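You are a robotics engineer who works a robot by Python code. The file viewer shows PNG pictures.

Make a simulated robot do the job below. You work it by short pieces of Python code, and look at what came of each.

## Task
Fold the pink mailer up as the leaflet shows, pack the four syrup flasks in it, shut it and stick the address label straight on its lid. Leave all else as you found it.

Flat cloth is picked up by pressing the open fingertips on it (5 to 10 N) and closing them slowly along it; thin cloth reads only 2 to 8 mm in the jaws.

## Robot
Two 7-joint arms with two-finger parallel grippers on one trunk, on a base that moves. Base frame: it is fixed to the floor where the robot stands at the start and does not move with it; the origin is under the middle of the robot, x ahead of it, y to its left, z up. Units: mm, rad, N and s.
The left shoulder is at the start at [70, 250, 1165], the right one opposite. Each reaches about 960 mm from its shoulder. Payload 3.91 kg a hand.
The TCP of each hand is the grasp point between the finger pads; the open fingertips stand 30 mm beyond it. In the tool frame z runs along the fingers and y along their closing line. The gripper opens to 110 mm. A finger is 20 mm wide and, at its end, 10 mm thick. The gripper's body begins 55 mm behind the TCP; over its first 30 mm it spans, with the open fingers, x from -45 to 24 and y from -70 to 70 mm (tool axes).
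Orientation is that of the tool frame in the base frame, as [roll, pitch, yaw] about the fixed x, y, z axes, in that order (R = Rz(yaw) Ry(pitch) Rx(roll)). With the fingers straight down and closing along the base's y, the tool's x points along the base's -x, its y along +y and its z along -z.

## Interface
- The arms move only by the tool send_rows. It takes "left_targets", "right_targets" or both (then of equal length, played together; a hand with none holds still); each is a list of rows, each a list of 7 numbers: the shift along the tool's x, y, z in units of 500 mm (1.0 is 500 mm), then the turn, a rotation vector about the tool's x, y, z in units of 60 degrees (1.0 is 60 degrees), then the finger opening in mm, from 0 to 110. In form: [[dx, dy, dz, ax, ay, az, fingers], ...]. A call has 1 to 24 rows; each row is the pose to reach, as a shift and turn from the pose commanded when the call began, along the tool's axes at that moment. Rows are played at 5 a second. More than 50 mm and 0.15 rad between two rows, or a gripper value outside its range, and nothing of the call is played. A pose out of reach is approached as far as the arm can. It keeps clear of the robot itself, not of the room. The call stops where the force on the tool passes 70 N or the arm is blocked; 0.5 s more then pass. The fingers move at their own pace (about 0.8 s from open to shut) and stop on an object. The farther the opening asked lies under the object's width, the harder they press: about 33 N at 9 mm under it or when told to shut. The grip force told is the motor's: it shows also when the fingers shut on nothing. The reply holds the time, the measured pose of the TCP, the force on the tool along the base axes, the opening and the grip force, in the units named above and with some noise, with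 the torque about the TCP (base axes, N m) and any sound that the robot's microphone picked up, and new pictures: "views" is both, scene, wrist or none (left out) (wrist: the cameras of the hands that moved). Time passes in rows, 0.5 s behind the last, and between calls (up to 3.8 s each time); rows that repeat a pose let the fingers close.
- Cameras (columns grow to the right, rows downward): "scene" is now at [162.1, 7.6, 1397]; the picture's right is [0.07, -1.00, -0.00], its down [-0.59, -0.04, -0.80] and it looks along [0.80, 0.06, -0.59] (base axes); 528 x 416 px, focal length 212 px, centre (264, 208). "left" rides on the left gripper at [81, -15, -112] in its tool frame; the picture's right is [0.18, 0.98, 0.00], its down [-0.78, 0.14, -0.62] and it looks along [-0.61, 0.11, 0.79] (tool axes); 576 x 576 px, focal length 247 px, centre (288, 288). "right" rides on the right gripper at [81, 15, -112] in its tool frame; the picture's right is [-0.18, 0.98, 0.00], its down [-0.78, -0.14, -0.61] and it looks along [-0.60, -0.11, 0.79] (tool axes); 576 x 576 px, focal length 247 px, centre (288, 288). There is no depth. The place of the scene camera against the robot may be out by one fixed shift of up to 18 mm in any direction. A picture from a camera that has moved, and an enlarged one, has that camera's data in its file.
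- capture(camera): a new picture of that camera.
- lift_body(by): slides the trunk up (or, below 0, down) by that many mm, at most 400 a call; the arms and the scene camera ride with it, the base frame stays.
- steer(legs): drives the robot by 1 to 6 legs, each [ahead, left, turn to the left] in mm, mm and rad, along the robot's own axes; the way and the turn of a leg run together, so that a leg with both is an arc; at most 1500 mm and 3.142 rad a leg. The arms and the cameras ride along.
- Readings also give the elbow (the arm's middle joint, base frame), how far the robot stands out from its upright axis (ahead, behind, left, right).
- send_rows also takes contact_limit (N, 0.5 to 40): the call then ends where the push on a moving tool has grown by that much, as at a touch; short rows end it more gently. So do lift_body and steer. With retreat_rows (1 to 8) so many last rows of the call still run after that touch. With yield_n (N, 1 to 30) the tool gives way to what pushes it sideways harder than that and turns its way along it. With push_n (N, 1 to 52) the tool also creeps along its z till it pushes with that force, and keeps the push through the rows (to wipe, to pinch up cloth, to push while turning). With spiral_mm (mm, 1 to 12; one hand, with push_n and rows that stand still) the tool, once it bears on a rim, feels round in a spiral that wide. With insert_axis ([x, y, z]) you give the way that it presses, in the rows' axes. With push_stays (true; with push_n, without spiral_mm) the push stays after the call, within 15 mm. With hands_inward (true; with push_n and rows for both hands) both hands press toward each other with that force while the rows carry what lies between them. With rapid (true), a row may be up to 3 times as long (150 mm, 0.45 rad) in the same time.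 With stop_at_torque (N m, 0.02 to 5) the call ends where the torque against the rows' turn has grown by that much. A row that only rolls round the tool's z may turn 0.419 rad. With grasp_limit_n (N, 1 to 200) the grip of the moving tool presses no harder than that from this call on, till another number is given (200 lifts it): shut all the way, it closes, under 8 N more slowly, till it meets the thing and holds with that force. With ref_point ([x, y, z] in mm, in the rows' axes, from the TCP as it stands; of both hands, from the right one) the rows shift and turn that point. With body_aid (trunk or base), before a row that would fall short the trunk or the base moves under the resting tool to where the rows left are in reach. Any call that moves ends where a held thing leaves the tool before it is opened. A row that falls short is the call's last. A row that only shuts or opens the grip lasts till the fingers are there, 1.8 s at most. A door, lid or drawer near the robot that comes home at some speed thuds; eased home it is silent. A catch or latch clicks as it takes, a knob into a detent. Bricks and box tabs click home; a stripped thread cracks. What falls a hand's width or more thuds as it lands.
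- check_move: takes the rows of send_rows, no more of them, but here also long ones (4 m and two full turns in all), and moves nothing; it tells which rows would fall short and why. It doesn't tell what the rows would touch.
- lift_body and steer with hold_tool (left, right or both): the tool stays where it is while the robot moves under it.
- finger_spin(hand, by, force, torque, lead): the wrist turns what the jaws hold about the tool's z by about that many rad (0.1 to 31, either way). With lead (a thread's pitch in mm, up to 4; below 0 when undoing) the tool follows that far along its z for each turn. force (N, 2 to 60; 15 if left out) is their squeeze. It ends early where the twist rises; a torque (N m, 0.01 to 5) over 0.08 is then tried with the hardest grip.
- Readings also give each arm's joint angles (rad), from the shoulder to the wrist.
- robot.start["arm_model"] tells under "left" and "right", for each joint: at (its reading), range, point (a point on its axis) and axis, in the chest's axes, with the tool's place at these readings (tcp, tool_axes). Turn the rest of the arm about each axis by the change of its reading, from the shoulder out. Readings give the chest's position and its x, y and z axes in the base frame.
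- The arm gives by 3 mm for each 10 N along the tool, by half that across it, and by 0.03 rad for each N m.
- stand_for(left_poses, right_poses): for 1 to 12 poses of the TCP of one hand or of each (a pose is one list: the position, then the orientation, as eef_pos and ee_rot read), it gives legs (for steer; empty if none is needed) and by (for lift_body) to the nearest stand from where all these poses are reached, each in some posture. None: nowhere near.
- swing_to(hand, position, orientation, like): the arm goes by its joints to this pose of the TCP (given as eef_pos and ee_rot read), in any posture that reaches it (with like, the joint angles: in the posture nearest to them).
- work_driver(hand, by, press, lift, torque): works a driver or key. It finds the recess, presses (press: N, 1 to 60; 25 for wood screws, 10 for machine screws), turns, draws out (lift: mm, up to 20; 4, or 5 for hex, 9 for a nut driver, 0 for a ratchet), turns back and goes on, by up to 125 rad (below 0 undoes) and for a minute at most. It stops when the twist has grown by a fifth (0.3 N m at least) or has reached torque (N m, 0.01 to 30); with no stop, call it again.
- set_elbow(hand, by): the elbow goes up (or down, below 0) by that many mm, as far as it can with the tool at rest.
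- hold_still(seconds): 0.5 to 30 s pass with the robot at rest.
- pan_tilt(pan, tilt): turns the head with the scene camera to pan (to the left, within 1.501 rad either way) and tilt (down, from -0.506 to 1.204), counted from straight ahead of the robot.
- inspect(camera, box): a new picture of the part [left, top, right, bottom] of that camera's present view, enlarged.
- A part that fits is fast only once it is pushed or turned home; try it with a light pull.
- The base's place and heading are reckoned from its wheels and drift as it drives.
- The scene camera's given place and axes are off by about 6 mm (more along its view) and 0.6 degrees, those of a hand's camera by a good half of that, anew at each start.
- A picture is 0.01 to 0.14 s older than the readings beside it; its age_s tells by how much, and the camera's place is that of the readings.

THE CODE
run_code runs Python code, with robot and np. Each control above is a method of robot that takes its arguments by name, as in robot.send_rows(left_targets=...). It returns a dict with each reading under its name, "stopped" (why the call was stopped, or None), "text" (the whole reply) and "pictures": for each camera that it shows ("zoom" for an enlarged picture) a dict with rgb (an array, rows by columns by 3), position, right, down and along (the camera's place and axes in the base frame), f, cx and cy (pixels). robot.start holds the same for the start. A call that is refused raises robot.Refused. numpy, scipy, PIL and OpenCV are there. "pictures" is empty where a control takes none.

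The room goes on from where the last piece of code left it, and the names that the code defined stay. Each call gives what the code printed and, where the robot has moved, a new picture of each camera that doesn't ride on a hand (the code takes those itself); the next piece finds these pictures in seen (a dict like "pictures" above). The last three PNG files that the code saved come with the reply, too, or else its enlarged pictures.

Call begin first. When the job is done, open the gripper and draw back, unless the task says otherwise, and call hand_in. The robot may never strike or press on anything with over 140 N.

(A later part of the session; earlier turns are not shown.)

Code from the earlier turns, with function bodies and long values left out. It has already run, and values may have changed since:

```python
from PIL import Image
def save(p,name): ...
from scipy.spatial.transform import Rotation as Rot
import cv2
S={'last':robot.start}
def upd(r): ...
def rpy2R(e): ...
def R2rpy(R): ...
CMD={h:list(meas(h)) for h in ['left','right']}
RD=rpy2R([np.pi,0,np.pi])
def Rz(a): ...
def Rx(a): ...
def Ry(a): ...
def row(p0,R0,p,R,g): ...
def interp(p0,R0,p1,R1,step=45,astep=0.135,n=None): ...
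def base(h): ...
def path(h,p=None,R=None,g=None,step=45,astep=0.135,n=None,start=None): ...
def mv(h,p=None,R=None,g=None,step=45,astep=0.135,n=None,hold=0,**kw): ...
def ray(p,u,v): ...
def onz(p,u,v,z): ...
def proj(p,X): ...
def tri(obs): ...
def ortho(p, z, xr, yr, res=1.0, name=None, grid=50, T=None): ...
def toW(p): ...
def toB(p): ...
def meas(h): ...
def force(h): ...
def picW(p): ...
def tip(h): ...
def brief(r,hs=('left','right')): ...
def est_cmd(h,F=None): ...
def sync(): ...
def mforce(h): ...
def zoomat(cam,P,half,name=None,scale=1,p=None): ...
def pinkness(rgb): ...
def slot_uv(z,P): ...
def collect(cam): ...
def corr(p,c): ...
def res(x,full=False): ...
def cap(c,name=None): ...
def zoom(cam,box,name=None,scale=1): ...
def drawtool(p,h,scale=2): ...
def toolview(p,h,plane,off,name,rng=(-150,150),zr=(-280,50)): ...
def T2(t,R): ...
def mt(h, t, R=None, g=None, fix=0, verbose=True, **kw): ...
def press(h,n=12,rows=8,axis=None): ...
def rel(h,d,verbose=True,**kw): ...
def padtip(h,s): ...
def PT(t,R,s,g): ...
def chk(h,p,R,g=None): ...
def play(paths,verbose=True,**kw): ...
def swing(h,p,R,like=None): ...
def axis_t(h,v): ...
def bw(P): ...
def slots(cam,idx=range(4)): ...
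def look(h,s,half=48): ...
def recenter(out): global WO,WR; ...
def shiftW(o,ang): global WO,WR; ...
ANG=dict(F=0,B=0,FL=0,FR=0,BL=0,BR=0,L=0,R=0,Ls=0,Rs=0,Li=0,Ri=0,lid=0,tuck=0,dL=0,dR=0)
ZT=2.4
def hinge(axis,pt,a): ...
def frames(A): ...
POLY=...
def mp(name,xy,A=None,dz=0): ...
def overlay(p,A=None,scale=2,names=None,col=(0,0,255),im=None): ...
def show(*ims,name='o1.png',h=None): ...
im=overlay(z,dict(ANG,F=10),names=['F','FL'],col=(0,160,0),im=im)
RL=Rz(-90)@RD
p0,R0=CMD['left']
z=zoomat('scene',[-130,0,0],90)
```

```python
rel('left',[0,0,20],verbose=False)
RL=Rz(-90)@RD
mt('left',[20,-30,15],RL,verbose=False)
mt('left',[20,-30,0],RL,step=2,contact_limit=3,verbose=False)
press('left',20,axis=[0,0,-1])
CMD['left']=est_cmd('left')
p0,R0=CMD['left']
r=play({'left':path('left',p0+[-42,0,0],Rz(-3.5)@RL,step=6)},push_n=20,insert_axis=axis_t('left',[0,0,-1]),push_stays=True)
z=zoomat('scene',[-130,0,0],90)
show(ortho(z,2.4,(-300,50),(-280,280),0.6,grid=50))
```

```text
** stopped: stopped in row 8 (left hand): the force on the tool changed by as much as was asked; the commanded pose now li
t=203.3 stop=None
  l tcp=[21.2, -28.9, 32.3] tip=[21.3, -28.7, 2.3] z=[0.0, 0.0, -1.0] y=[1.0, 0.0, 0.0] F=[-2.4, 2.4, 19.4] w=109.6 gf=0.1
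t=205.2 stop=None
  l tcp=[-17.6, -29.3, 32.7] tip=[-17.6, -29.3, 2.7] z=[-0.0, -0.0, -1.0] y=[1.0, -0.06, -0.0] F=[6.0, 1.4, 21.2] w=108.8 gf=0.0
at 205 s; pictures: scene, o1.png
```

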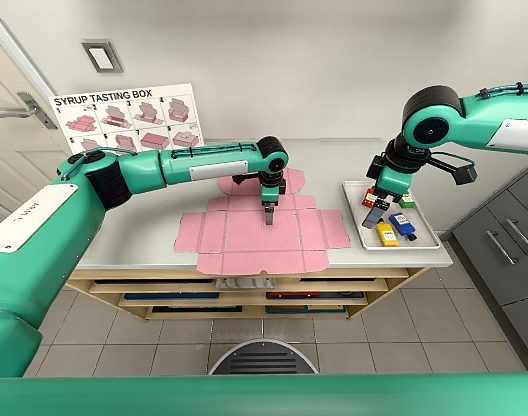

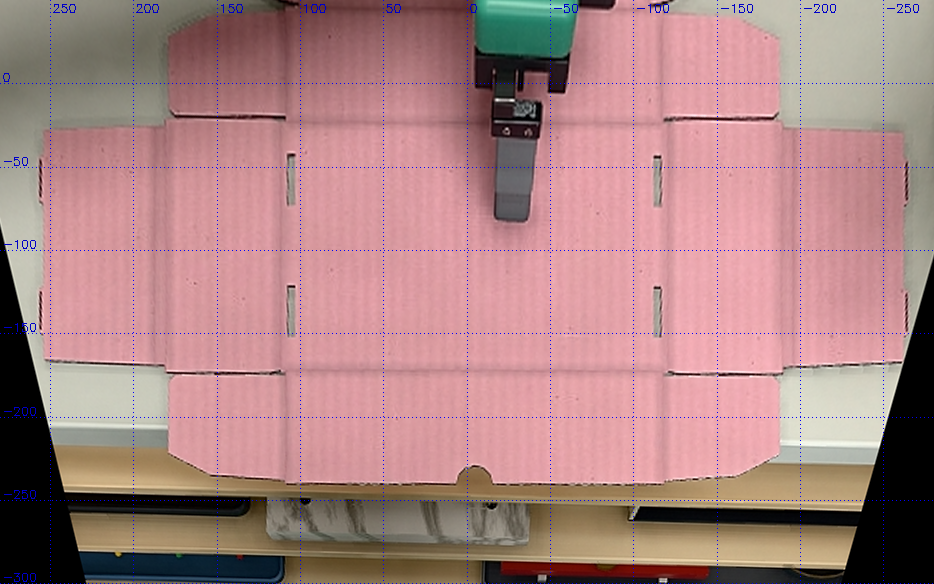

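```python
rel('left',[0,0,25],verbose=False)
shiftW([-97.5,-4.3,0],-0.2)
RL=Rx(-20)@Rz(-90)@RD
mt('left',[66,45,25],RL,verbose=False)
o=slots('scene'); 
recenter(o)
mt('left',[66,45,0],RL,step=2,contact_limit=3,verbose=False)
press('left',25,axis=[0,0,-1])
RR=Ry(-35)@Rz(90)@RD
CMD['right']=est_cmd('right')
chk('right',PT([-160,-45,-14],RR,1,110),RR)
mv('right',PT([-165,-45,80],RR,1,110),RR,110)
CMD['right']=est_cmd('right')
mv('right',PT([-160,-45,-14],RR,1,110),RR,110,step=25)
print(padtip('right',1))
show(cap('right')['rgb'])
```

```text
** left SHORT by 7.7 mm 0.003 rad; joints [1.337, 0.244, -1.573, 1.524, 1.344, -1.501, -0.325]
W origin [ 638.1 -299.1  880.5] heading -3.81
scene 0 [-1.6 -0.1 -0. ]
scene 1 [-1.7 -0.2 -0. ]
scene 2 [-1.7  0.2 -0. ]
scene 3 [-1.3 -0.1 -0. ]
shift [-1.6 -0.   0. ] ang 0.05
W origin [ 636.5 -299.   880.5] heading -3.76
  ** stopped: stopped in row 13 (left hand): the force on the tool changed by as much as was asked; the commanded pose now l
t=212.3 stop=None
  l tcp=[65.8, 55.1, 34.1] tip=[65.9, 44.5, 6.0] z=[0.0, -0.35, -0.94] y=[1.0, 0.0, 0.0] F=[-3.0, 1.6, 24.8] w=109.3 gf=0.1
every row is in reach
t=214.1 stop=None
  r tcp=[-138.8, -43.8, 136.2] tip=[-121.5, -43.9, 111.7] z=[0.58, -0.0, -0.82] y=[-0.82, -0.0, -0.58] F=[0.1, -0.4, 0.6] w=109.9 gf=0.0
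t=215.3 stop=None
  r tcp=[-130.9, -45.5, 43.3] tip=[-113.6, -45.5, 18.8] z=[0.58, -0.0, -0.82] y=[-0.82, -0.0, -0.58] F=[-0.4, -0.5, -0.6] w=109.9 gf=0.2
[-158.53880713  -45.58853639  -12.86818579]
at 215 s; pictures: scene, o1.png
```

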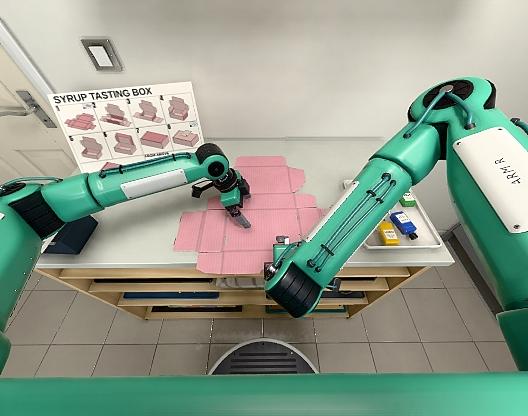

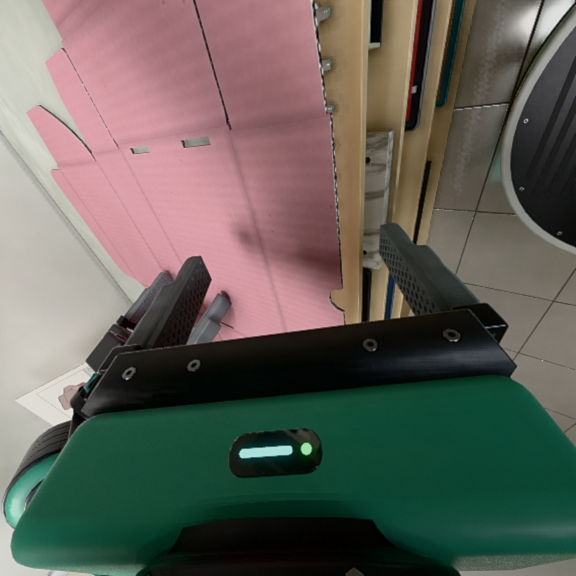

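```python
def arcF(a,r=56): a=np.radians(a); return np.array([-74.3-r*np.cos(a),-45,1.2+r*np.sin(a)])
CMD['right']=est_cmd('right')
r=play({'right':[(PT(t,RR,1,110),RR,110) for t in ([-148,-45,-18],[-138,-45,-18],[-131,-45,-17])]},verbose=False)
a0=-18
for a1 in [0,20,40,65,90]:
    A=list(np.linspace(a0,a1,6)[1:])+[a1]*3
    r=play({'right':[(PT(arcF(a),RR,1,110),RR,110) for a in A]},verbose=False)
    print(a1,np.round(padtip('right',1),1),np.round(mforce('right'),1),np.round(mforce('left'),1)); a0=a1
    if np.linalg.norm(mforce('right'))>12: break
p=cap('right')
show(overlay(p,dict(ANG,F=90),scale=1.5,names=['floor','F','FR']))
```

```text
0 [-131.4  -45.    -1. ] [-1.4 -0.2 -1.8] [-2.6 -0.5 24. ]
20 [-127.8  -44.7   18.7] [-2.5 -0.8 -3.9] [-2.2 -0.2 23.7]
40 [-118.4  -44.5   34.8] [-2.6 -0.1 -3.6] [-1.7 -0.8 24.3]
65 [-101.8  -45.4   51.2] [-4.3 -0.8 -1.8] [-1.2 -0.8 24. ]
90 [-75.6 -45.   58.3] [-4.1 -0.3  2.6] [-0.8 -0.2 23.9]
at 225 s; pictures: scene, o1.png
```

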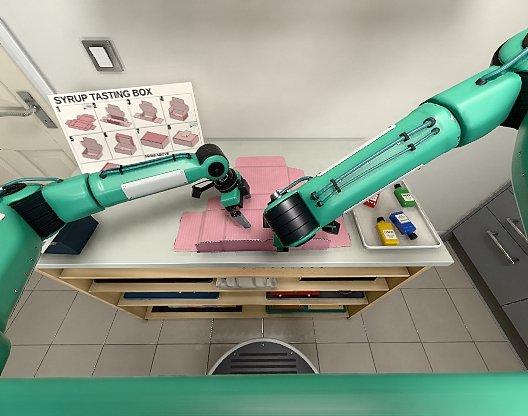

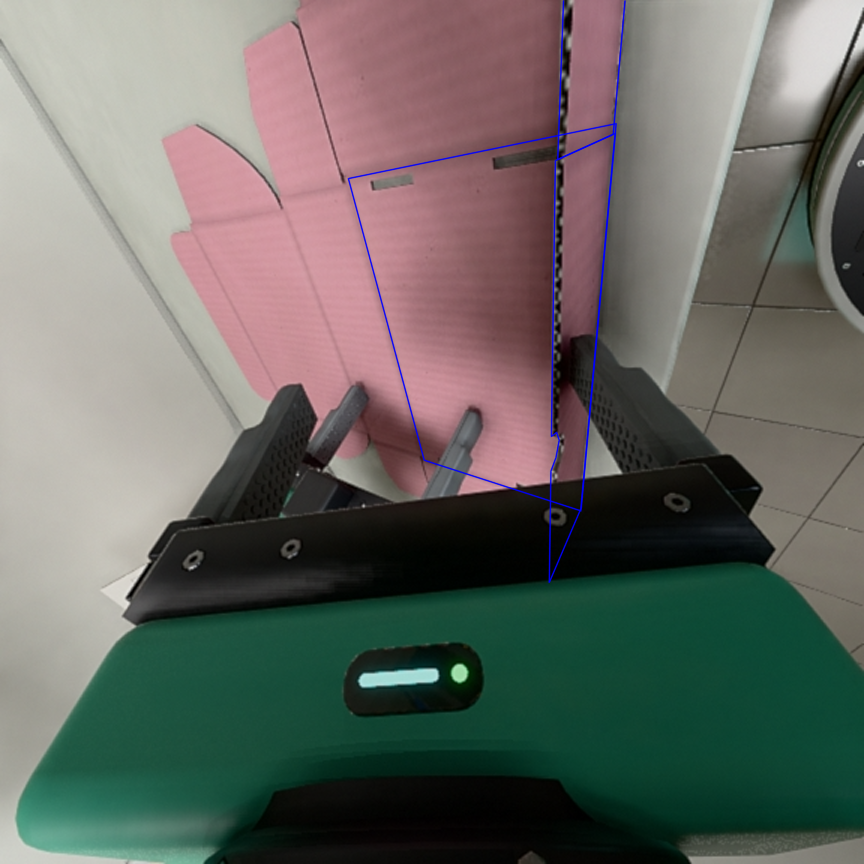

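```python
def ticks(im,p,name,xy,key,vals,A=None,col=(0,0,255),line=None):
    sc=im.shape[1]/p['rgb'].shape[1]
    for v in vals:
        B=dict(A or ANG);B[key]=v
        uv=proj(p,mp(name,xy,B))*sc
        if np.abs(uv).max()>5000: continue
        c=tuple(int(round(k)) for k in uv)
        cv2.circle(im,c,2,col,-1); cv2.putText(im,str(v),(c[0]+3,c[1]-3),0,0.4,col,1,cv2.LINE_AA)
    return im
def big(p,s=1.5): return cv2.resize(p['rgb'],None,fx=s,fy=s,interpolation=cv2.INTER_CUBIC)
a0=90
for a1 in [80,70,60,50,35]:
    A=list(np.linspace(a0,a1,3)[1:])+[a1]*4
    r=play({'right':[(PT(arcF(a),RR,1,110),RR,110) for a in A]},verbose=False)
    print(a1,np.round(padtip('right',1),1),np.round(mforce('right'),1)); a0=a1
z=zoomat('right',[-100,-100,55],110)
im=ticks(big(z,1.3),z,'F',(-142,-113),'F',range(30,100,10))
show(im)
```

```text
80 [-84.3 -45.6  56.6] [-2.7 -0.6  1.6]
70 [-93.6 -44.7  51.8] [-1.2 -0.2 -1. ]
60 [-101.4  -44.1   48.2] [-0.3 -0.2 -0.3]
50 [-109.9  -44.5   41.8] [-0.  -0.1 -0.1]
35 [-119.9  -45.    31.6] [-0.2  0.3 -0.4]
at 231 s; pictures: scene, o1.png
```

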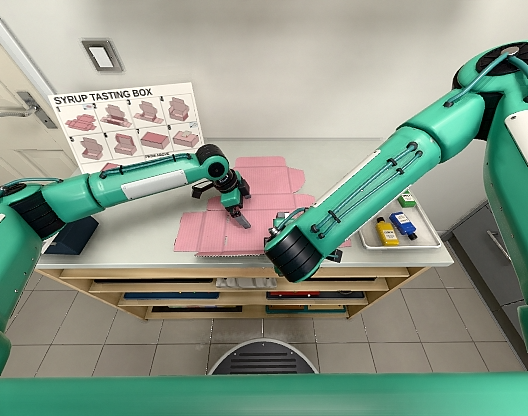

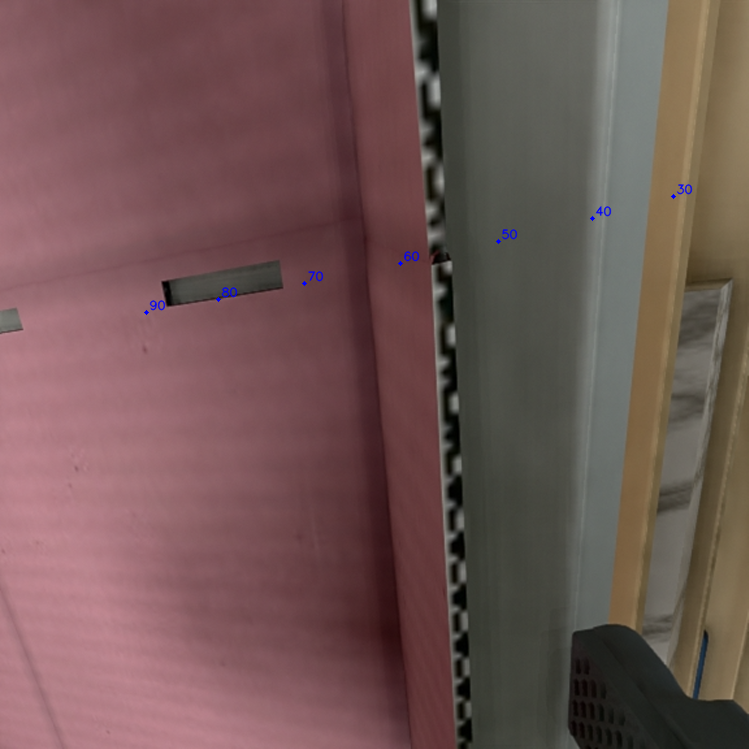

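```python
def sweepF(a0,a1,R=RR,r=56,hold=3,st=6):
    n=max(2,int(abs(a1-a0)/st)+1)
    A=list(np.linspace(a0,a1,n+1)[1:])+[a1]*hold
    rr=play({'right':[(PT(arcF(a,r),R,1,110),R,110) for a in A]},verbose=False)
    t=padtip('right',1)
    print(a1,np.round(t,1),'ang',np.degrees(np.arctan2(t[2]-1.2,-74.3-t[0])).round(1),np.round(mforce('right'),1))
sweepF(35,100);sweepF(100,121)
z=zoomat('right',[-50,-100,55],130)
im1=ticks(big(z,1),z,'F',(-142,-113),'F',range(70,140,10))
sweepF(121,72)
z=zoomat('right',[-74,-100,55],110)
im2=ticks(big(z,1),z,'F',(-142,-113),'F',range(70,110,5))
show(im1,im2)
```

```text
100 [-65.4 -45.3  54.8] ang 99.5 [-3.9 -0.3 -0.5]
121 [-46.3 -46.1  49.1] ang 120.3 [-4.   1.6  1.6]
72 [-92.1 -44.1  53.5] ang 71.2 [-0.2 -0.3  0.2]
at 238 s; pictures: scene, o1.png
```

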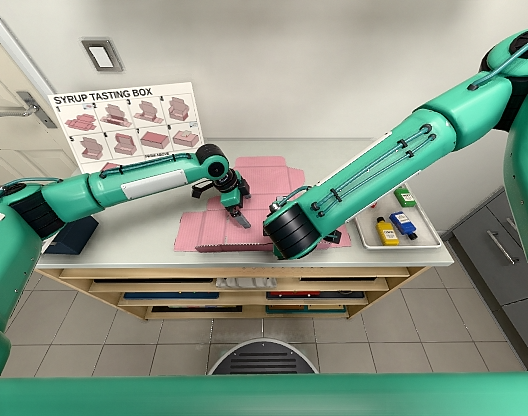

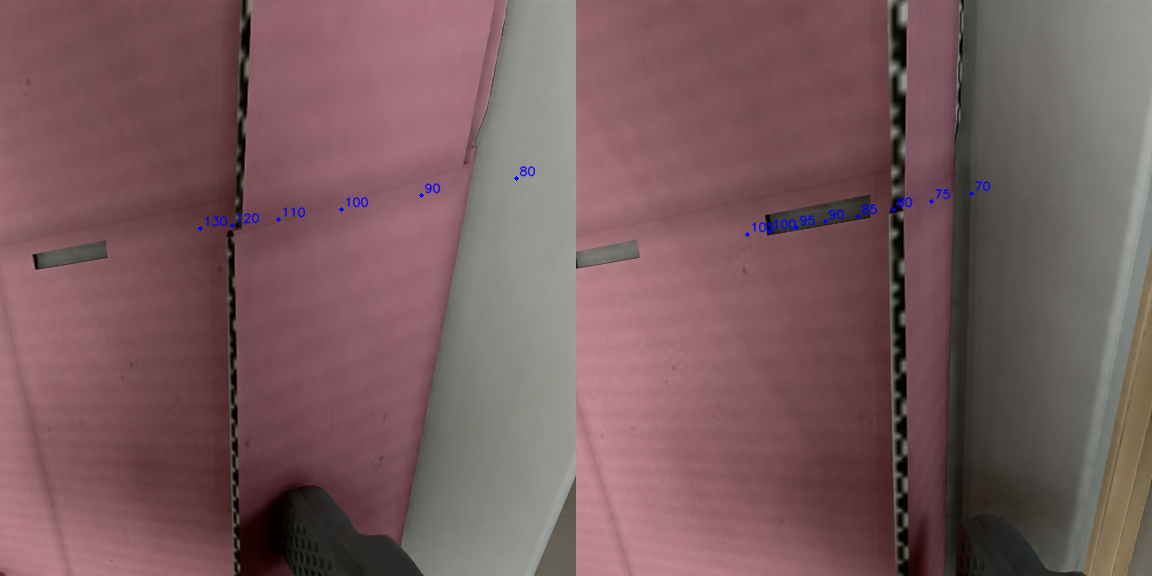

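```python
sweepF(72,134)
sweepF(134,76)
z=zoomat('right',[-74,-100,60],80)
im1=ticks(big(z,1),z,'F',(-142,-113),'F',range(80,105,5))
upd(robot.hold_still(seconds=15))
z=zoomat('right',[-74,-100,60],80)
im2=ticks(big(z,1),z,'F',(-142,-113),'F',range(80,105,5))
show(im1,im2)
```

```text
134 [-37.  -45.   41.9] ang 132.5 [-2.  -0.6  5.7]
76 [-89.1 -44.6  53.8] ang 74.3 [-0.1 -0.  -0.2]
at 259 s; pictures: scene, o1.png
```

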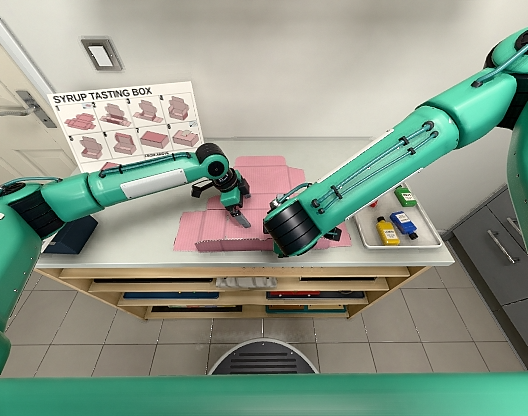

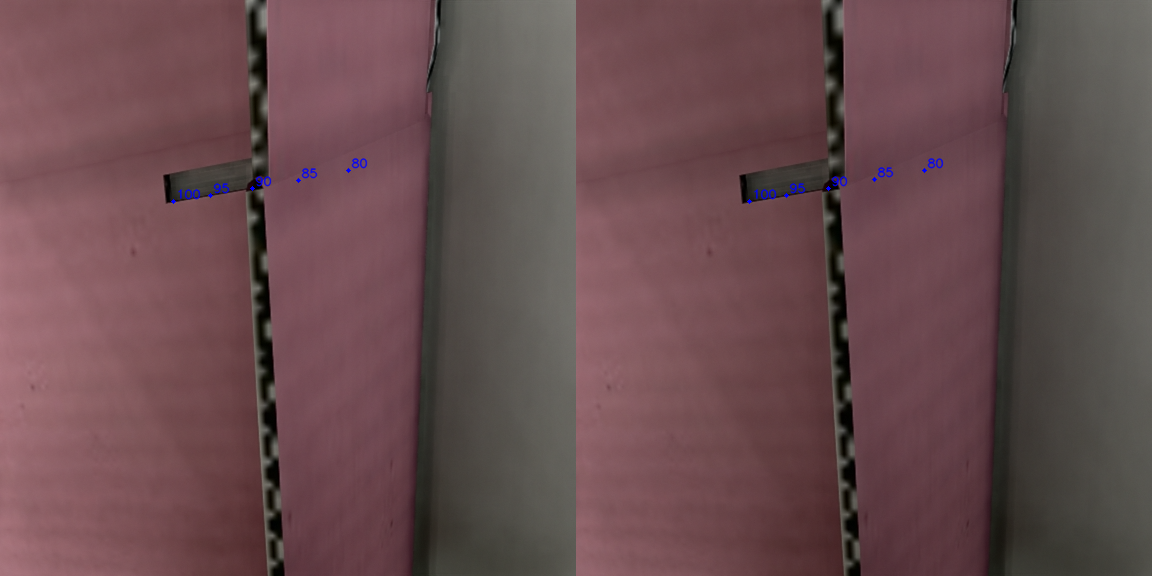

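```python
ANG['F']=90.5
from matplotlib.path import Path as MPath
```

```text
Traceback (most recent call last):
  File "code43", line 2, in <module>
    from matplotlib.path import Path as MPath
ModuleNotFoundError: No module named 'matplotlib'
at 259 s; pictures: none, as the robot has not moved
```

```python
ANG['F']=90.5
def boxpts(x,y,z,d=4):
    g=[np.linspace(a,b,max(2,int(abs(b-a)/d)+1)) for a,b in (x,y,z)]
    G=np.stack(np.meshgrid(*g,indexing='ij'),-1)
    m=np.zeros(G.shape[:3],bool);m[[0,-1]]=1;m[:,[0,-1]]=1;m[:,:,[0,-1]]=1
    return G[m]
def sph(c,r,n=400):
    i=np.arange(n)+.5;ph=np.arccos(1-2*i/n);th=np.pi*(1+5**.5)*i
    return np.array(c)+r*np.c_[np.cos(th)*np.sin(ph),np.sin(th)*np.sin(ph),np.cos(ph)]
def gparts(h,w):
    P={}
    for s,n in((1,'+'),(-1,'-')):
        P['tip'+n]=boxpts((-10,10),(s*w/2,s*(w/2+10)),(5,30),2.5)
        P['fing'+n]=np.vstack([boxpts((-12,12),(s*w/2,s*(w/2+14)),(-15,5),3),boxpts((-12,12),(s*w/2,s*(w/2+17)),(-55,-15),3)])
    P['body']=np.vstack([boxpts((-25,25),(-62,62),(-107,-55)),boxpts((-46,-24),(-28,28),(-110,-62))])
    t=np.linspace(0,2*np.pi,48)
    P['wrist']=np.vstack([np.c_[39*np.cos(t),39*np.sin(t),np.full(48,z)] for z in range(-150,-105,5)]+[sph([0,0,-190],48)])
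    P['cam']=np.vstack([sph([90,-16 if h=='left' else 16,-122],26),boxpts((35,80),(-15,15),(-140,-125))])
    return P
def pdist(Q,poly):
    # Q in the panel's flat frame
    V=np.array(poly,float);A=V;B=np.roll(V,-1,0);q=Q[:,None,:2]
    t=np.clip(((q-A)*(B-A)).sum(-1)/((B-A)**2).sum(-1),0,1)
    d2=np.linalg.norm(q-(A+t[...,None]*(B-A)),axis=-1).min(1)
    c=((A[:,1]>q[...,1])!=(B[:,1]>q[...,1]))&(q[...,0]<(B[:,0]-A[:,0])*(q[...,1]-A[:,1])/(B[:,1]-A[:,1]+1e-9)+A[:,0])
    d2[c.sum(1)%2==1]=0
    return np.hypot(d2,np.maximum(np.abs(Q[:,2]-1.2)-1.2,0))
def clear(h,p,R,w,A=None,thr=8,other=None,skip=()):
    T=frames(A or ANG);out=[]
    G=gparts(h,w)
    for n,P in G.items():
        Wp=P@R.T+p
        if Wp[:,2].min()<thr: out.append((n,'table',round(float(Wp[:,2].min()),1)))
        for k in POLY:
            if k in skip: continue
            Q=(Wp-T[k][:3,3])@T[k][:3,:3]
            V=np.array(POLY[k]); lo=np.r_[V.min(0),0]-thr; hi=np.r_[V.max(0),2.4]+thr
            m=((Q>lo)&(Q<hi)).all(1)
            if not m.any(): continue
            d=pdist(Q[m],POLY[k]).min()
            if d<thr: out.append((n,k,round(float(d),1)))
    if other is not None:
        from scipy.spatial import cKDTree
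        oh,op,oR,ow=other
        d=cKDTree(np.vstack(list(gparts(oh,ow).values()))@oR.T+op).query(np.vstack(list(G.values()))@R.T+p)[0].min()
        if d<30: out.append(('hands',round(float(d),1)))
    return out
def chkpath(h,P):
    CMD[h]=est_cmd(h);p0,R0=CMD[h]
    # check_move wants relative rows
    print(robot.check_move(**{h+'_targets':[row(p0,R0,*w) for w in P]})['text'])
CMD['right']=est_cmd('right')
mv('right',CMD['right'][0]+[-15,0,60],verbose=False)
mv('right',[-60,-260,190],Rx(30)@RD)
Rp=Rz(10)@Rx(90)@RD
def lidpose(al,x=185,y=-95,R=Rp):
    Q=Ry(-al); c=np.array([74.3,0,ZT])
    t=c+Q@(np.array([x,y,1.2])-c)
    return T2(t,Q@R),Q@R
Rw=Rx(76)@RD
P=[(PT([225,-185,120],Rw,-1,110),Rw,110),(PT([225,-185,16],Rw,-1,110),Rw,110),(PT([225,-115,16],Rw,-1,110),Rw,110)]+[(*lidpose(a),0) for a in (35,60,90,110,135)]
chkpath('right',P)
for w in P[:3]: print(clear('right',*w))
for a in (35,60,90,110,135): print(a,clear('right',*lidpose(a),3,dict(ANG,B=a),skip=('lid',)))
print(S['last']['right_joint angles'])
```

```text
t=263.5 stop=None
  r tcp=[-60.8, -260.1, 189.5] tip=[-60.8, -245.0, 163.6] z=[0.0, 0.5, -0.86] y=[-0.0, 0.86, 0.5] F=[-0.3, -1.5, 0.3] w=109.9 gf=0.0
every row is in reach
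[]
[('tip-', 'table', 6.3)]
[('tip-', 'table', 6.3), ('tip-', 'dR', 3.9), ('fing-', 'dR', 6.1)]
35 [('tip+', 'dR', 0.3), ('fing+', 'dR', 0.3), ('tip-', 'dR', 0.3), ('fing-', 'dR', 0.3)]
60 [('tip+', 'dR', 0.3), ('fing+', 'dR', 0.3), ('tip-', 'dR', 0.3), ('fing-', 'dR', 0.3)]
90 [('tip+', 'dR', 0.3), ('fing+', 'dR', 0.3), ('tip-', 'dR', 0.3), ('fing-', 'dR', 0.3)]
110 [('tip+', 'dR', 0.3), ('fing+', 'dR', 0.3), ('tip-', 'dR', 0.3), ('fing-', 'dR', 0.3)]
135 [('tip+', 'dR', 0.3), ('fing+', 'dR', 0.3), ('tip-', 'dR', 0.3), ('fing-', 'dR', 0.3), ('body', 'FR', 5.9), ('cam', 'table', 0.3), ('cam', 'Ri', 0.0)]
[1.792, 1.299, -1.82, 2.192, 1.963, -1.115, 0.773]
at 264 s; pictures: scene
```

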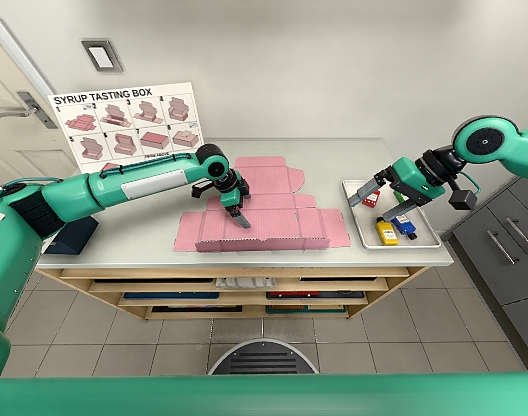

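```python
Rp=Rz(20)@Rx(90)@RD
def lidpose(al,x=205,y=-100,R=Rp):
    Q=Ry(-al); c=np.array([74.3,0,ZT])
    t=c+Q@(np.array([x,y,1.2])-c)
    return T2(t,Q@R),Q@R
for a in (35,90,135): print(a,clear('right',*lidpose(a),3,dict(ANG,B=a),skip=('lid',)))
def up(h,dz=30,**kw):
    CMD[h]=list(meas(h)); return mv(h,CMD[h][0]+[0,0,dz],verbose=False,**kw)
up('left',95)
RL=Rz(-90)@RD
mt('left',[-75.5,35,100],RL,g=30,verbose=False)
mt('left',[-75.5,35,30],RL,g=30,step=20,fix=1)
CMD['left']=est_cmd('left')
r=mv('left',g=0,hold=4,grasp_limit_n=20)
CMD['right']=est_cmd('right')
mv('right',PT([225,-190,110],Rw,-1,110),Rw,110,verbose=False)
CMD['right']=est_cmd('right')
mv('right',PT([225,-185,16],Rw,-1,110),Rw,110,step=20)
print(padtip('right',-1))
show(cap('right')['rgb'])
```

```text
35 [('tip+', 'dR', 0.3), ('fing+', 'dR', 0.3), ('tip-', 'dR', 0.3), ('fing-', 'dR', 0.3), ('body', 'dR', 7.9)]
90 [('tip+', 'dR', 0.3), ('fing+', 'dR', 0.3), ('tip-', 'dR', 0.3), ('fing-', 'dR', 0.3), ('body', 'dR', 7.9)]
135 [('tip+', 'dR', 0.3), ('fing+', 'dR', 0.3), ('tip-', 'dR', 0.3), ('fing-', 'dR', 0.3), ('body', 'dR', 7.9)]
  ** left SHORT by 11.7 mm 0.010 rad; joints [1.297, 0.59, -1.367, 1.803, 1.489, -1.337, -0.386]
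t=267.8 stop=None
  l tcp=[-76.4, 33.7, 59.3] tip=[-76.3, 33.7, 29.3] z=[0.0, -0.0, -1.0] y=[1.0, -0.0, 0.0] F=[-0.1, 0.5, 1.4] w=30.7 gf=0.1
t=269.7 stop=None
  l tcp=[-76.2, 34.0, 59.6] tip=[-76.2, 34.1, 29.6] z=[-0.0, 0.0, -1.0] y=[1.0, 0.0, -0.0] F=[0.0, -0.7, 2.3] w=2.8 gf=20.5
t=273.9 stop=None
  r tcp=[224.7, -203.3, 77.1] tip=[224.7, -174.1, 70.1] z=[0.0, 0.97, -0.23] y=[0.0, 0.23, 0.97] F=[-0.4, -0.4, 0.2] w=109.9 gf=0.0
[ 224.66476411 -187.02527882   16.63912663]
at 274 s; pictures: scene, o1.png
```

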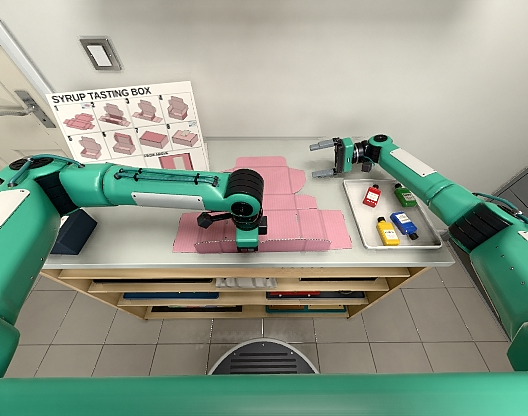

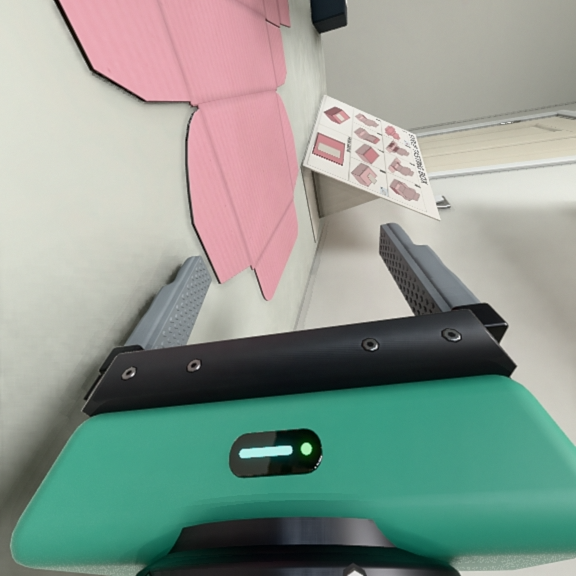

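```python
CMD['left']=est_cmd('left'); pL0,RL0=CMD['left'][0].copy(),CMD['left'][1].copy()
cF=np.array([-75.5,0,0.])
def rockL(b): Q=Ry(-b); return (cF+Q@(pL0-cF)+[0,0,min(b,1.5)],Q@RL0,0)
ims=[];b0=0
for b1 in (14,24):
    r=play({'left':[rockL(b) for b in list(np.linspace(b0,b1,6)[1:])+[b1]*3]});b0=b1
    print(r['left_moment'])
    ims.append(cap('right')['rgb'])
show(*ims)
```

```text
t=275.5 stop=None
  l tcp=[-90.0, 34.5, 58.3] tip=[-82.9, 34.5, 29.2] z=[0.24, -0.0, -0.97] y=[0.97, 0.01, 0.24] F=[0.6, -0.3, -0.4] w=2.8 gf=19.7
[0.09, 0.04, -0.02]
t=277.2 stop=None
  l tcp=[-99.8, 34.7, 54.8] tip=[-87.7, 34.9, 27.4] z=[0.4, 0.01, -0.91] y=[0.91, 0.0, 0.4] F=[0.2, -1.2, 2.6] w=2.8 gf=20.1
[-0.01, -0.02, 0.03]
at 277 s; pictures: scene, o1.png
```

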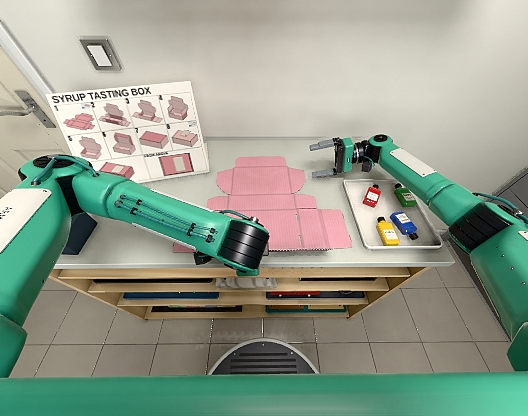

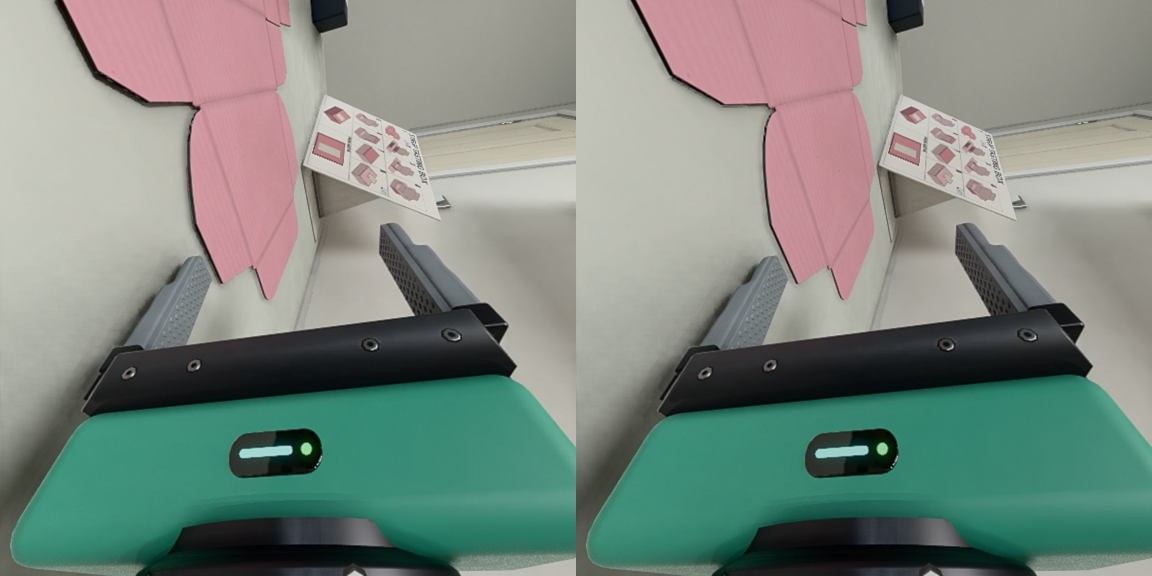

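```python
ims=[]
for b1 in (34,):
    r=play({'left':[rockL(b) for b in list(np.linspace(b0,b1,6)[1:])+[b1]*3]});b0=b1
    print(r['left_moment'])
    ims.append(cap('right')['rgb'])
z=zoomat('scene',[0,-110,20],60)
show(ims[0],overlay(z,dict(ANG,F=90-b0),scale=1,names=['floor','F','FR','R']))
```

```text
t=278.9 stop=None
  l tcp=[-108.4, 34.0, 49.8] tip=[-91.7, 34.2, 24.9] z=[0.56, 0.01, -0.83] y=[0.83, 0.0, 0.56] F=[-0.5, -0.6, 2.8] w=2.8 gf=20.0
[0.0, -0.04, 0.04]
at 279 s; pictures: scene, o1.png
```

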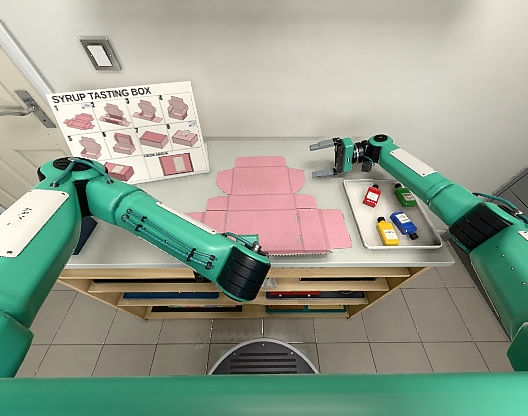

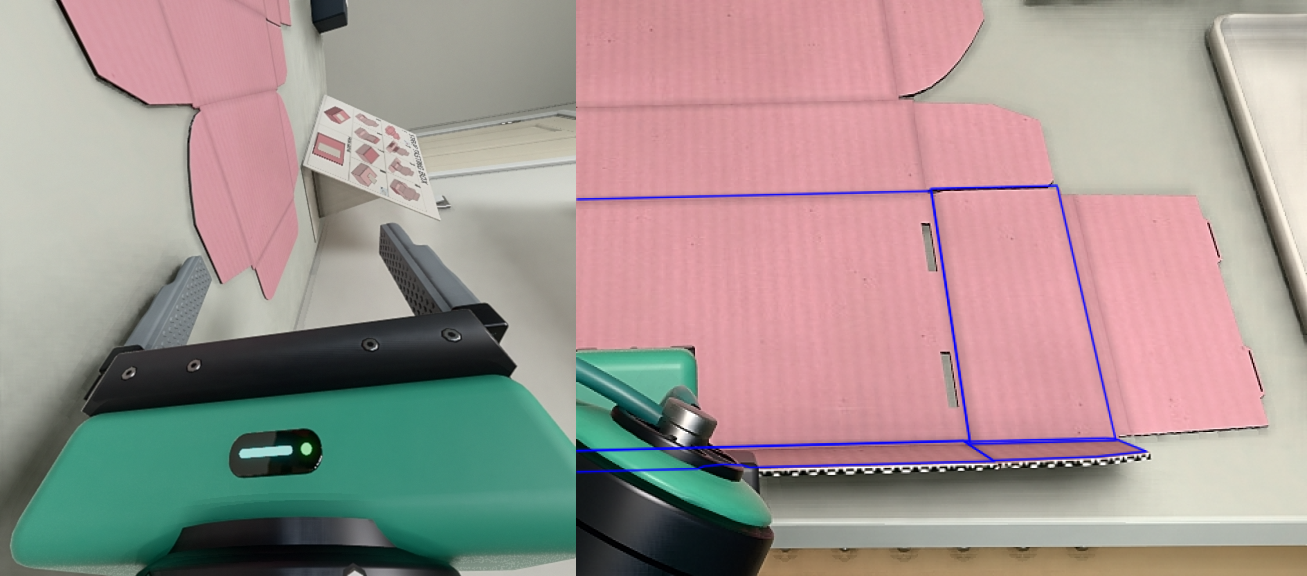

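```python
r=play({'left':[rockL(b) for b in list(np.linspace(b0,0,8)[1:])+[0]*2]})
CMD['left']=est_cmd('left'); pL0=CMD['left'][0].copy()
cR=np.array([0,200.,0])
def rollL(f): Q=Rx(-f); return (cR+Q@(pL0-cR),Q@RL0,0)
r=play({'left':[rollL(b) for b in list(np.linspace(0,9,8)[1:])+[9]*3]},grasp_limit_n=28)
print(r['left_moment'])
show(cap('right')['rgb'])
```

```text
t=280.8 stop=None
  l tcp=[-74.6, 34.9, 60.2] tip=[-74.8, 35.0, 30.2] z=[-0.0, 0.0, -1.0] y=[1.0, 0.0, -0.0] F=[-0.3, -1.0, 4.5] w=2.8 gf=20.2
t=282.9 stop=None
  l tcp=[-75.3, 46.1, 82.9] tip=[-75.3, 41.6, 53.2] z=[-0.0, -0.15, -0.99] y=[1.0, 0.0, -0.0] F=[-0.9, -0.1, 0.1] w=2.7 gf=32.9
[0.18, -0.03, 0.0]
at 283 s; pictures: scene, o1.png
```

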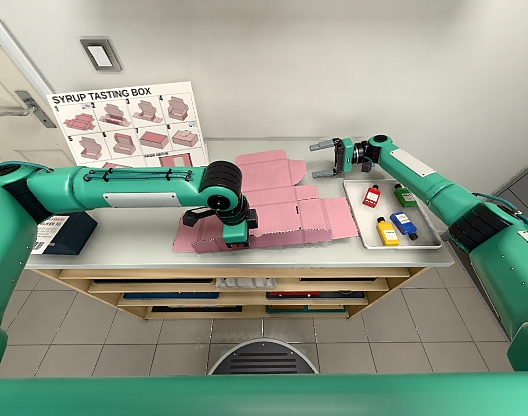

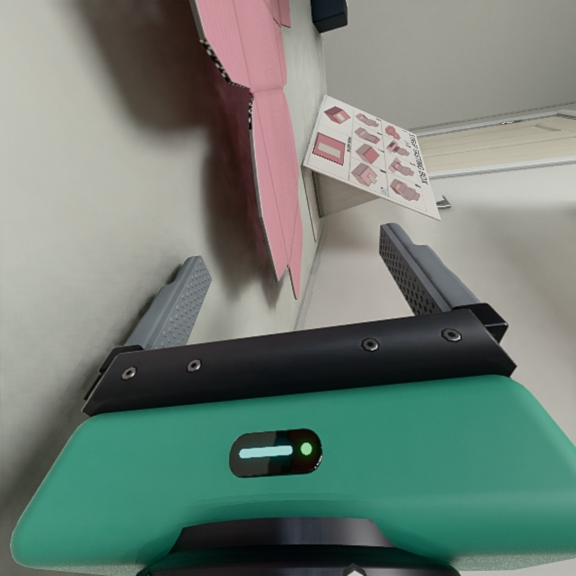

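```python
Rw=Rx(80)@RD
CMD['right']=est_cmd('right')
mv('right',PT([225,-105,19],Rw,-1,110),Rw,110,step=12,verbose=False)
print(padtip('right',-1),force('right'))
r=play({'left':[rollL(b) for b in list(np.linspace(9,0,8)[1:])+[0]*2]},grasp_limit_n=20)
r=mv('left',g=30,hold=2)
up('left',75)
RLh=Rx(-25)@Rz(-90)@RD
mt('left',[0,60,100],RLh,g=60,verbose=False)
z=zoomat('scene',[60,-40,20],90)
show(cap('right')['rgb'],overlay(z,dict(ANG),scale=1,names=['floor','F','FR','R','B','lid']))
```

```text
[ 224.52418603 -105.5876105    18.58259055] [-0.06048961 -0.60526111 -0.3       ]
t=286.7 stop=None
  l tcp=[-75.6, 33.4, 60.3] tip=[-75.5, 33.5, 30.3] z=[0.0, 0.0, -1.0] y=[1.0, 0.0, 0.0] F=[0.9, 0.1, 5.4] w=2.5 gf=20.6
t=288.1 stop=None
  l tcp=[-75.3, 33.6, 60.7] tip=[-75.2, 33.7, 30.7] z=[0.0, 0.0, -1.0] y=[1.0, 0.0, 0.0] F=[-0.7, -0.3, 0.7] w=29.8 gf=0.1
at 291 s; pictures: scene, o1.png
```

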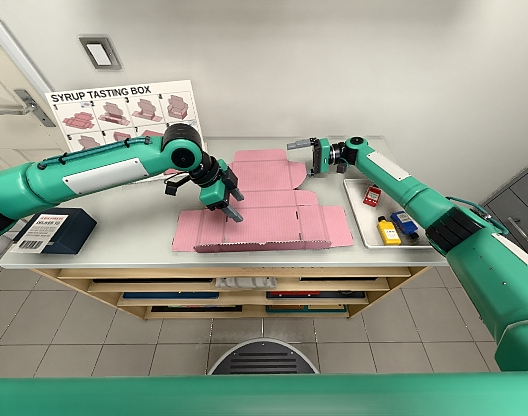

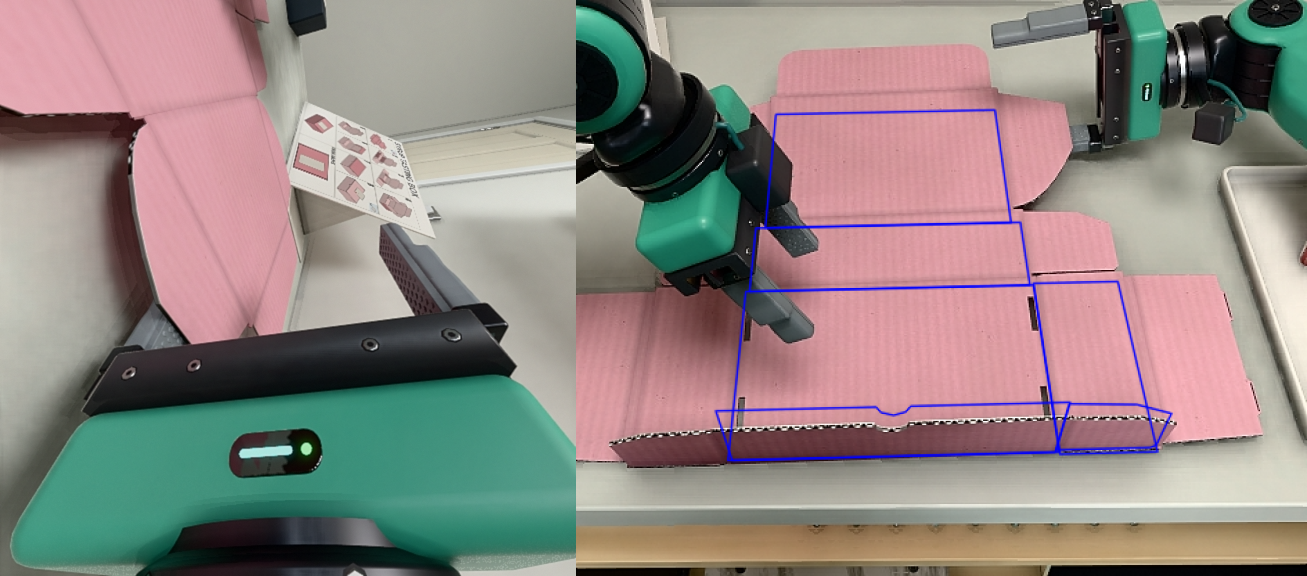

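```python
ANG['F']=80
RLh=Rx(-20)@Rz(-90)@RD
tL=[-14,55,5]
print(clear('left',T2(tL,RLh),RLh,50,dict(ANG,B=98),thr=12,skip=('floor',)))
mt('left',[-14,55,22],RLh,g=50,verbose=False)
mt('left',[-14,55,0],RLh,step=2,contact_limit=4,verbose=False)
press('left',22,axis=[0,0,-1])
def lidpad(al,x=205,y=-100,R=Rp,w=110):
    Q=Ry(-al); c=np.array([74.3,0,ZT])
    t=c+Q@(np.array([x,y,0.])-c)
    return PT(t,Q@R,-1,w),Q@R,w
CMD['right']=est_cmd('right')
a=lidpad(20,215,-97,Rz(10)@Rx(88)@RD); b=lidpad(32,205,-100)
print(clear('right',*b,dict(ANG,B=32)))
P=path('right',a[0],a[1],step=10)
P+=path('right',b[0],b[1],step=10,start=a[:2])
r=play({'right':P+[P[-1]]*3})
print(mforce('right'))
z=zoomat('scene',[130,-60,50],80)
show(cap('right')['rgb'],overlay(z,dict(ANG,B=32),scale=1,names=['floor','BR','dR','B','lid']))
```

```text
[('tip+', 'table', 1.6), ('tip-', 'table', 1.6), ('body', 'lid', 6.6), ('body', 'dL', 8.0)]
  ** stopped: stopped in row 10 (left hand): the force on the tool changed by as much as was asked; the commanded pose now l
t=296.5 stop=None
  l tcp=[-13.3, 67.1, 33.8] tip=[-13.4, 56.8, 5.6] z=[-0.0, -0.34, -0.94] y=[1.0, 0.0, -0.0] F=[-2.2, 2.9, 20.7] w=49.5 gf=0.0
[('tip-', 'lid', 0.0), ('tip-', 'dR', 0.0), ('fing-', 'dR', 0.0), ('body', 'dR', 7.8)]
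t=298.8 stop=None
  r tcp=[166.5, -127.4, 120.1] tip=[158.0, -99.2, 114.7] z=[-0.29, 0.94, -0.18] y=[-0.53, 0.0, 0.85] F=[3.1, -1.0, -1.5] w=109.9 gf=0.1
[ 2.37620009  0.13591584 -1.44      ]
at 299 s; pictures: scene, o1.png
```

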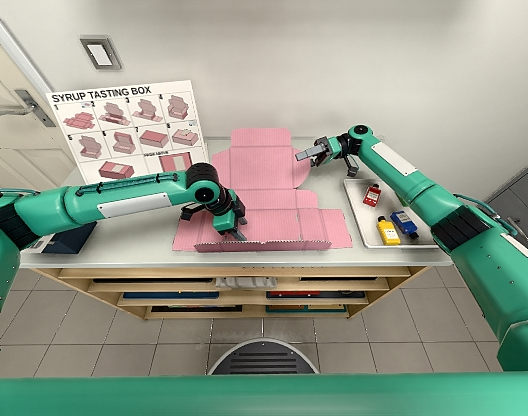

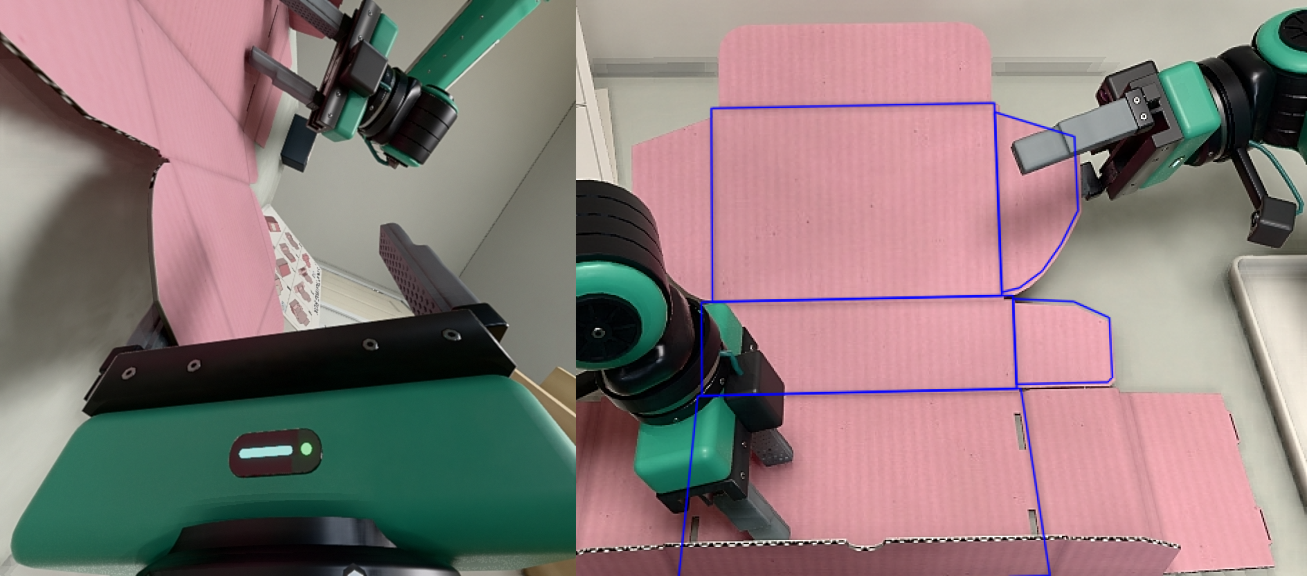

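```python
P=[lidpad(32,w=w) for w in list(np.linspace(110,8,14)[1:])+[8,8]]
r=play({'right':P})
r=play({'right':[(*lidpose(32),0)]*5},grasp_limit_n=15)
a0=32
for a1 in (60,90):
    A=list(np.linspace(a0,a1,8)[1:])+[a1]*3
    r=play({'right':[(*lidpose(a),0) for a in A]});a0=a1
    print(mforce('right'),r['right_moment'],mforce('left'))
    if r['stopped'] or r.get('short'): break
show(overlay(cap('right'),dict(ANG,B=a0),scale=1.3,names=['floor','BR','dR','B','lid']))
```

```text
t=301.9 stop=None
  r tcp=[192.3, -129.6, 79.2] tip=[183.7, -101.4, 73.6] z=[-0.29, 0.94, -0.19] y=[-0.53, 0.0, 0.85] F=[1.3, -0.2, -0.8] w=7.3 gf=1.4
t=303.6 stop=None
  r tcp=[194.3, -129.1, 76.9] tip=[185.6, -100.9, 71.4] z=[-0.29, 0.94, -0.18] y=[-0.53, 0.0, 0.85] F=[0.9, -0.3, 0.4] w=2.7 gf=16.3
t=305.7 stop=None
  r tcp=[145.6, -127.7, 124.0] tip=[140.6, -99.5, 115.0] z=[-0.17, 0.94, -0.3] y=[-0.87, 0.0, 0.5] F=[1.5, 1.2, -4.4] w=2.7 gf=17.1
[ 1.38979005  0.20145378 -3.95      ] [0.0, -0.2, -0.18] [-1.9733934   1.51400742 22.33      ]
t=307.8 stop=None
  r tcp=[78.3, -129.4, 143.9] tip=[78.4, -101.2, 133.7] z=[0.0, 0.94, -0.34] y=[-1.0, 0.01, 0.0] F=[1.4, 1.7, -1.9] w=2.7 gf=16.3
[ 1.88621497  1.03575726 -2.18      ] [0.08, -0.1, -0.1] [-1.98892058  1.29251497 22.54      ]
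at 308 s; pictures: scene, o1.png
```

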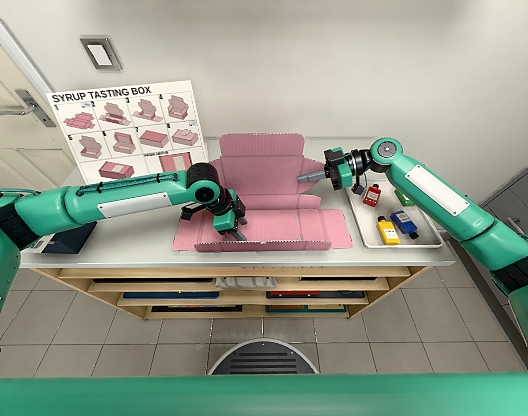

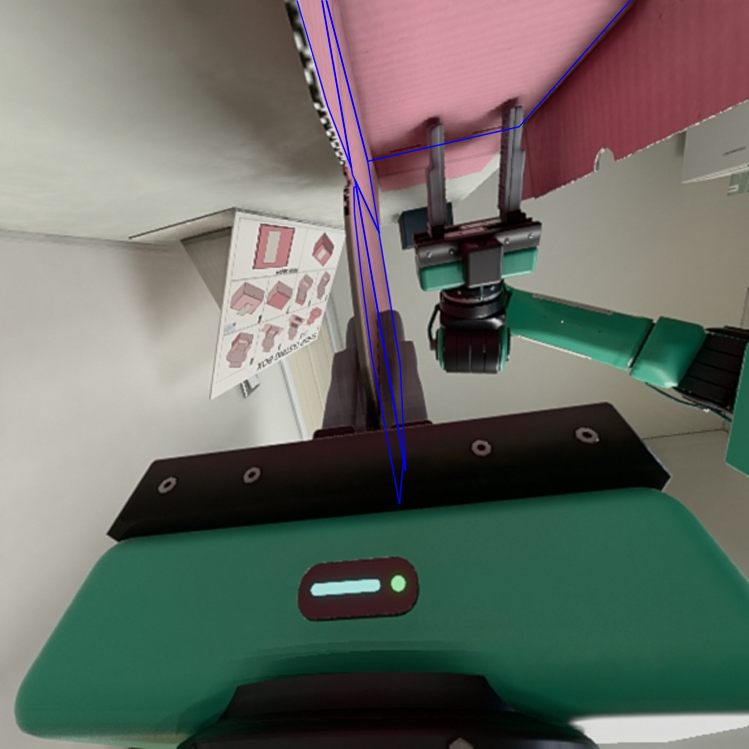

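```python
for lean,y in ((30,160),(35,150),(40,145),(25,170)):
    R=Rx(-lean)@Rz(-90)@RD; t=[-15,y,2.4+10*np.sin(np.radians(lean))]
    print(lean,y,[c for a in (110,120,127,135) for c in clear('left',T2(t,R),R,50,dict(ANG,B=a),thr=14,skip=('L','Ls','Li','floor')) if not c[0].startswith('tip')])
r=play({'right':[(*lidpose(a),0) for a in list(np.linspace(90,59,7)[1:])+[59]*3]})
up('left',40)
RLh=Rx(-30)@Rz(-90)@RD
mt('left',[-15,163,25],RLh,g=50,verbose=False)
mt('left',[-15,163,0],RLh,step=2,contact_limit=4,verbose=False)
press('left',28,axis=[0,0,-1])
z=zoomat('scene',[20,20,30],100)
show(overlay(z,dict(ANG,B=59),scale=1.6,names=['floor','BR','dR','B','lid','R','L']))
```

```text
30 160 [('body', 'dL', 5.1), ('body', 'dL', 2.7), ('fing+', 'BL', 9.0), ('body', 'dL', 2.7)]
35 150 [('body', 'dL', 4.6), ('fing+', 'BL', 11.8), ('body', 'dL', 1.6), ('fing+', 'BL', 7.2), ('body', 'dL', 1.6)]
40 145 [('body', 'dL', 8.2), ('fing+', 'BL', 11.4), ('body', 'dL', 5.4), ('fing+', 'BL', 6.8), ('body', 'dL', 5.4)]
25 170 [('body', 'dL', 5.9), ('body', 'dL', 3.7), ('fing+', 'BL', 10.9), ('body', 'dL', 3.7)]
t=309.7 stop=None
  r tcp=[148.1, -128.3, 122.9] tip=[142.9, -100.1, 114.1] z=[-0.17, 0.94, -0.29] y=[-0.86, 0.0, 0.52] F=[-1.3, 0.9, -2.9] w=2.7 gf=16.8
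  ** stopped: stopped in row 11 (left hand): the force on the tool changed by as much as was asked; the commanded pose now l
t=316.1 stop=None
  l tcp=[-16.8, 177.4, 33.4] tip=[-16.8, 162.2, 7.6] z=[0.0, -0.51, -0.86] y=[1.0, 0.01, 0.0] F=[-3.7, 4.3, 26.4] w=49.5 gf=0.2
at 316 s; pictures: scene, o1.png
```

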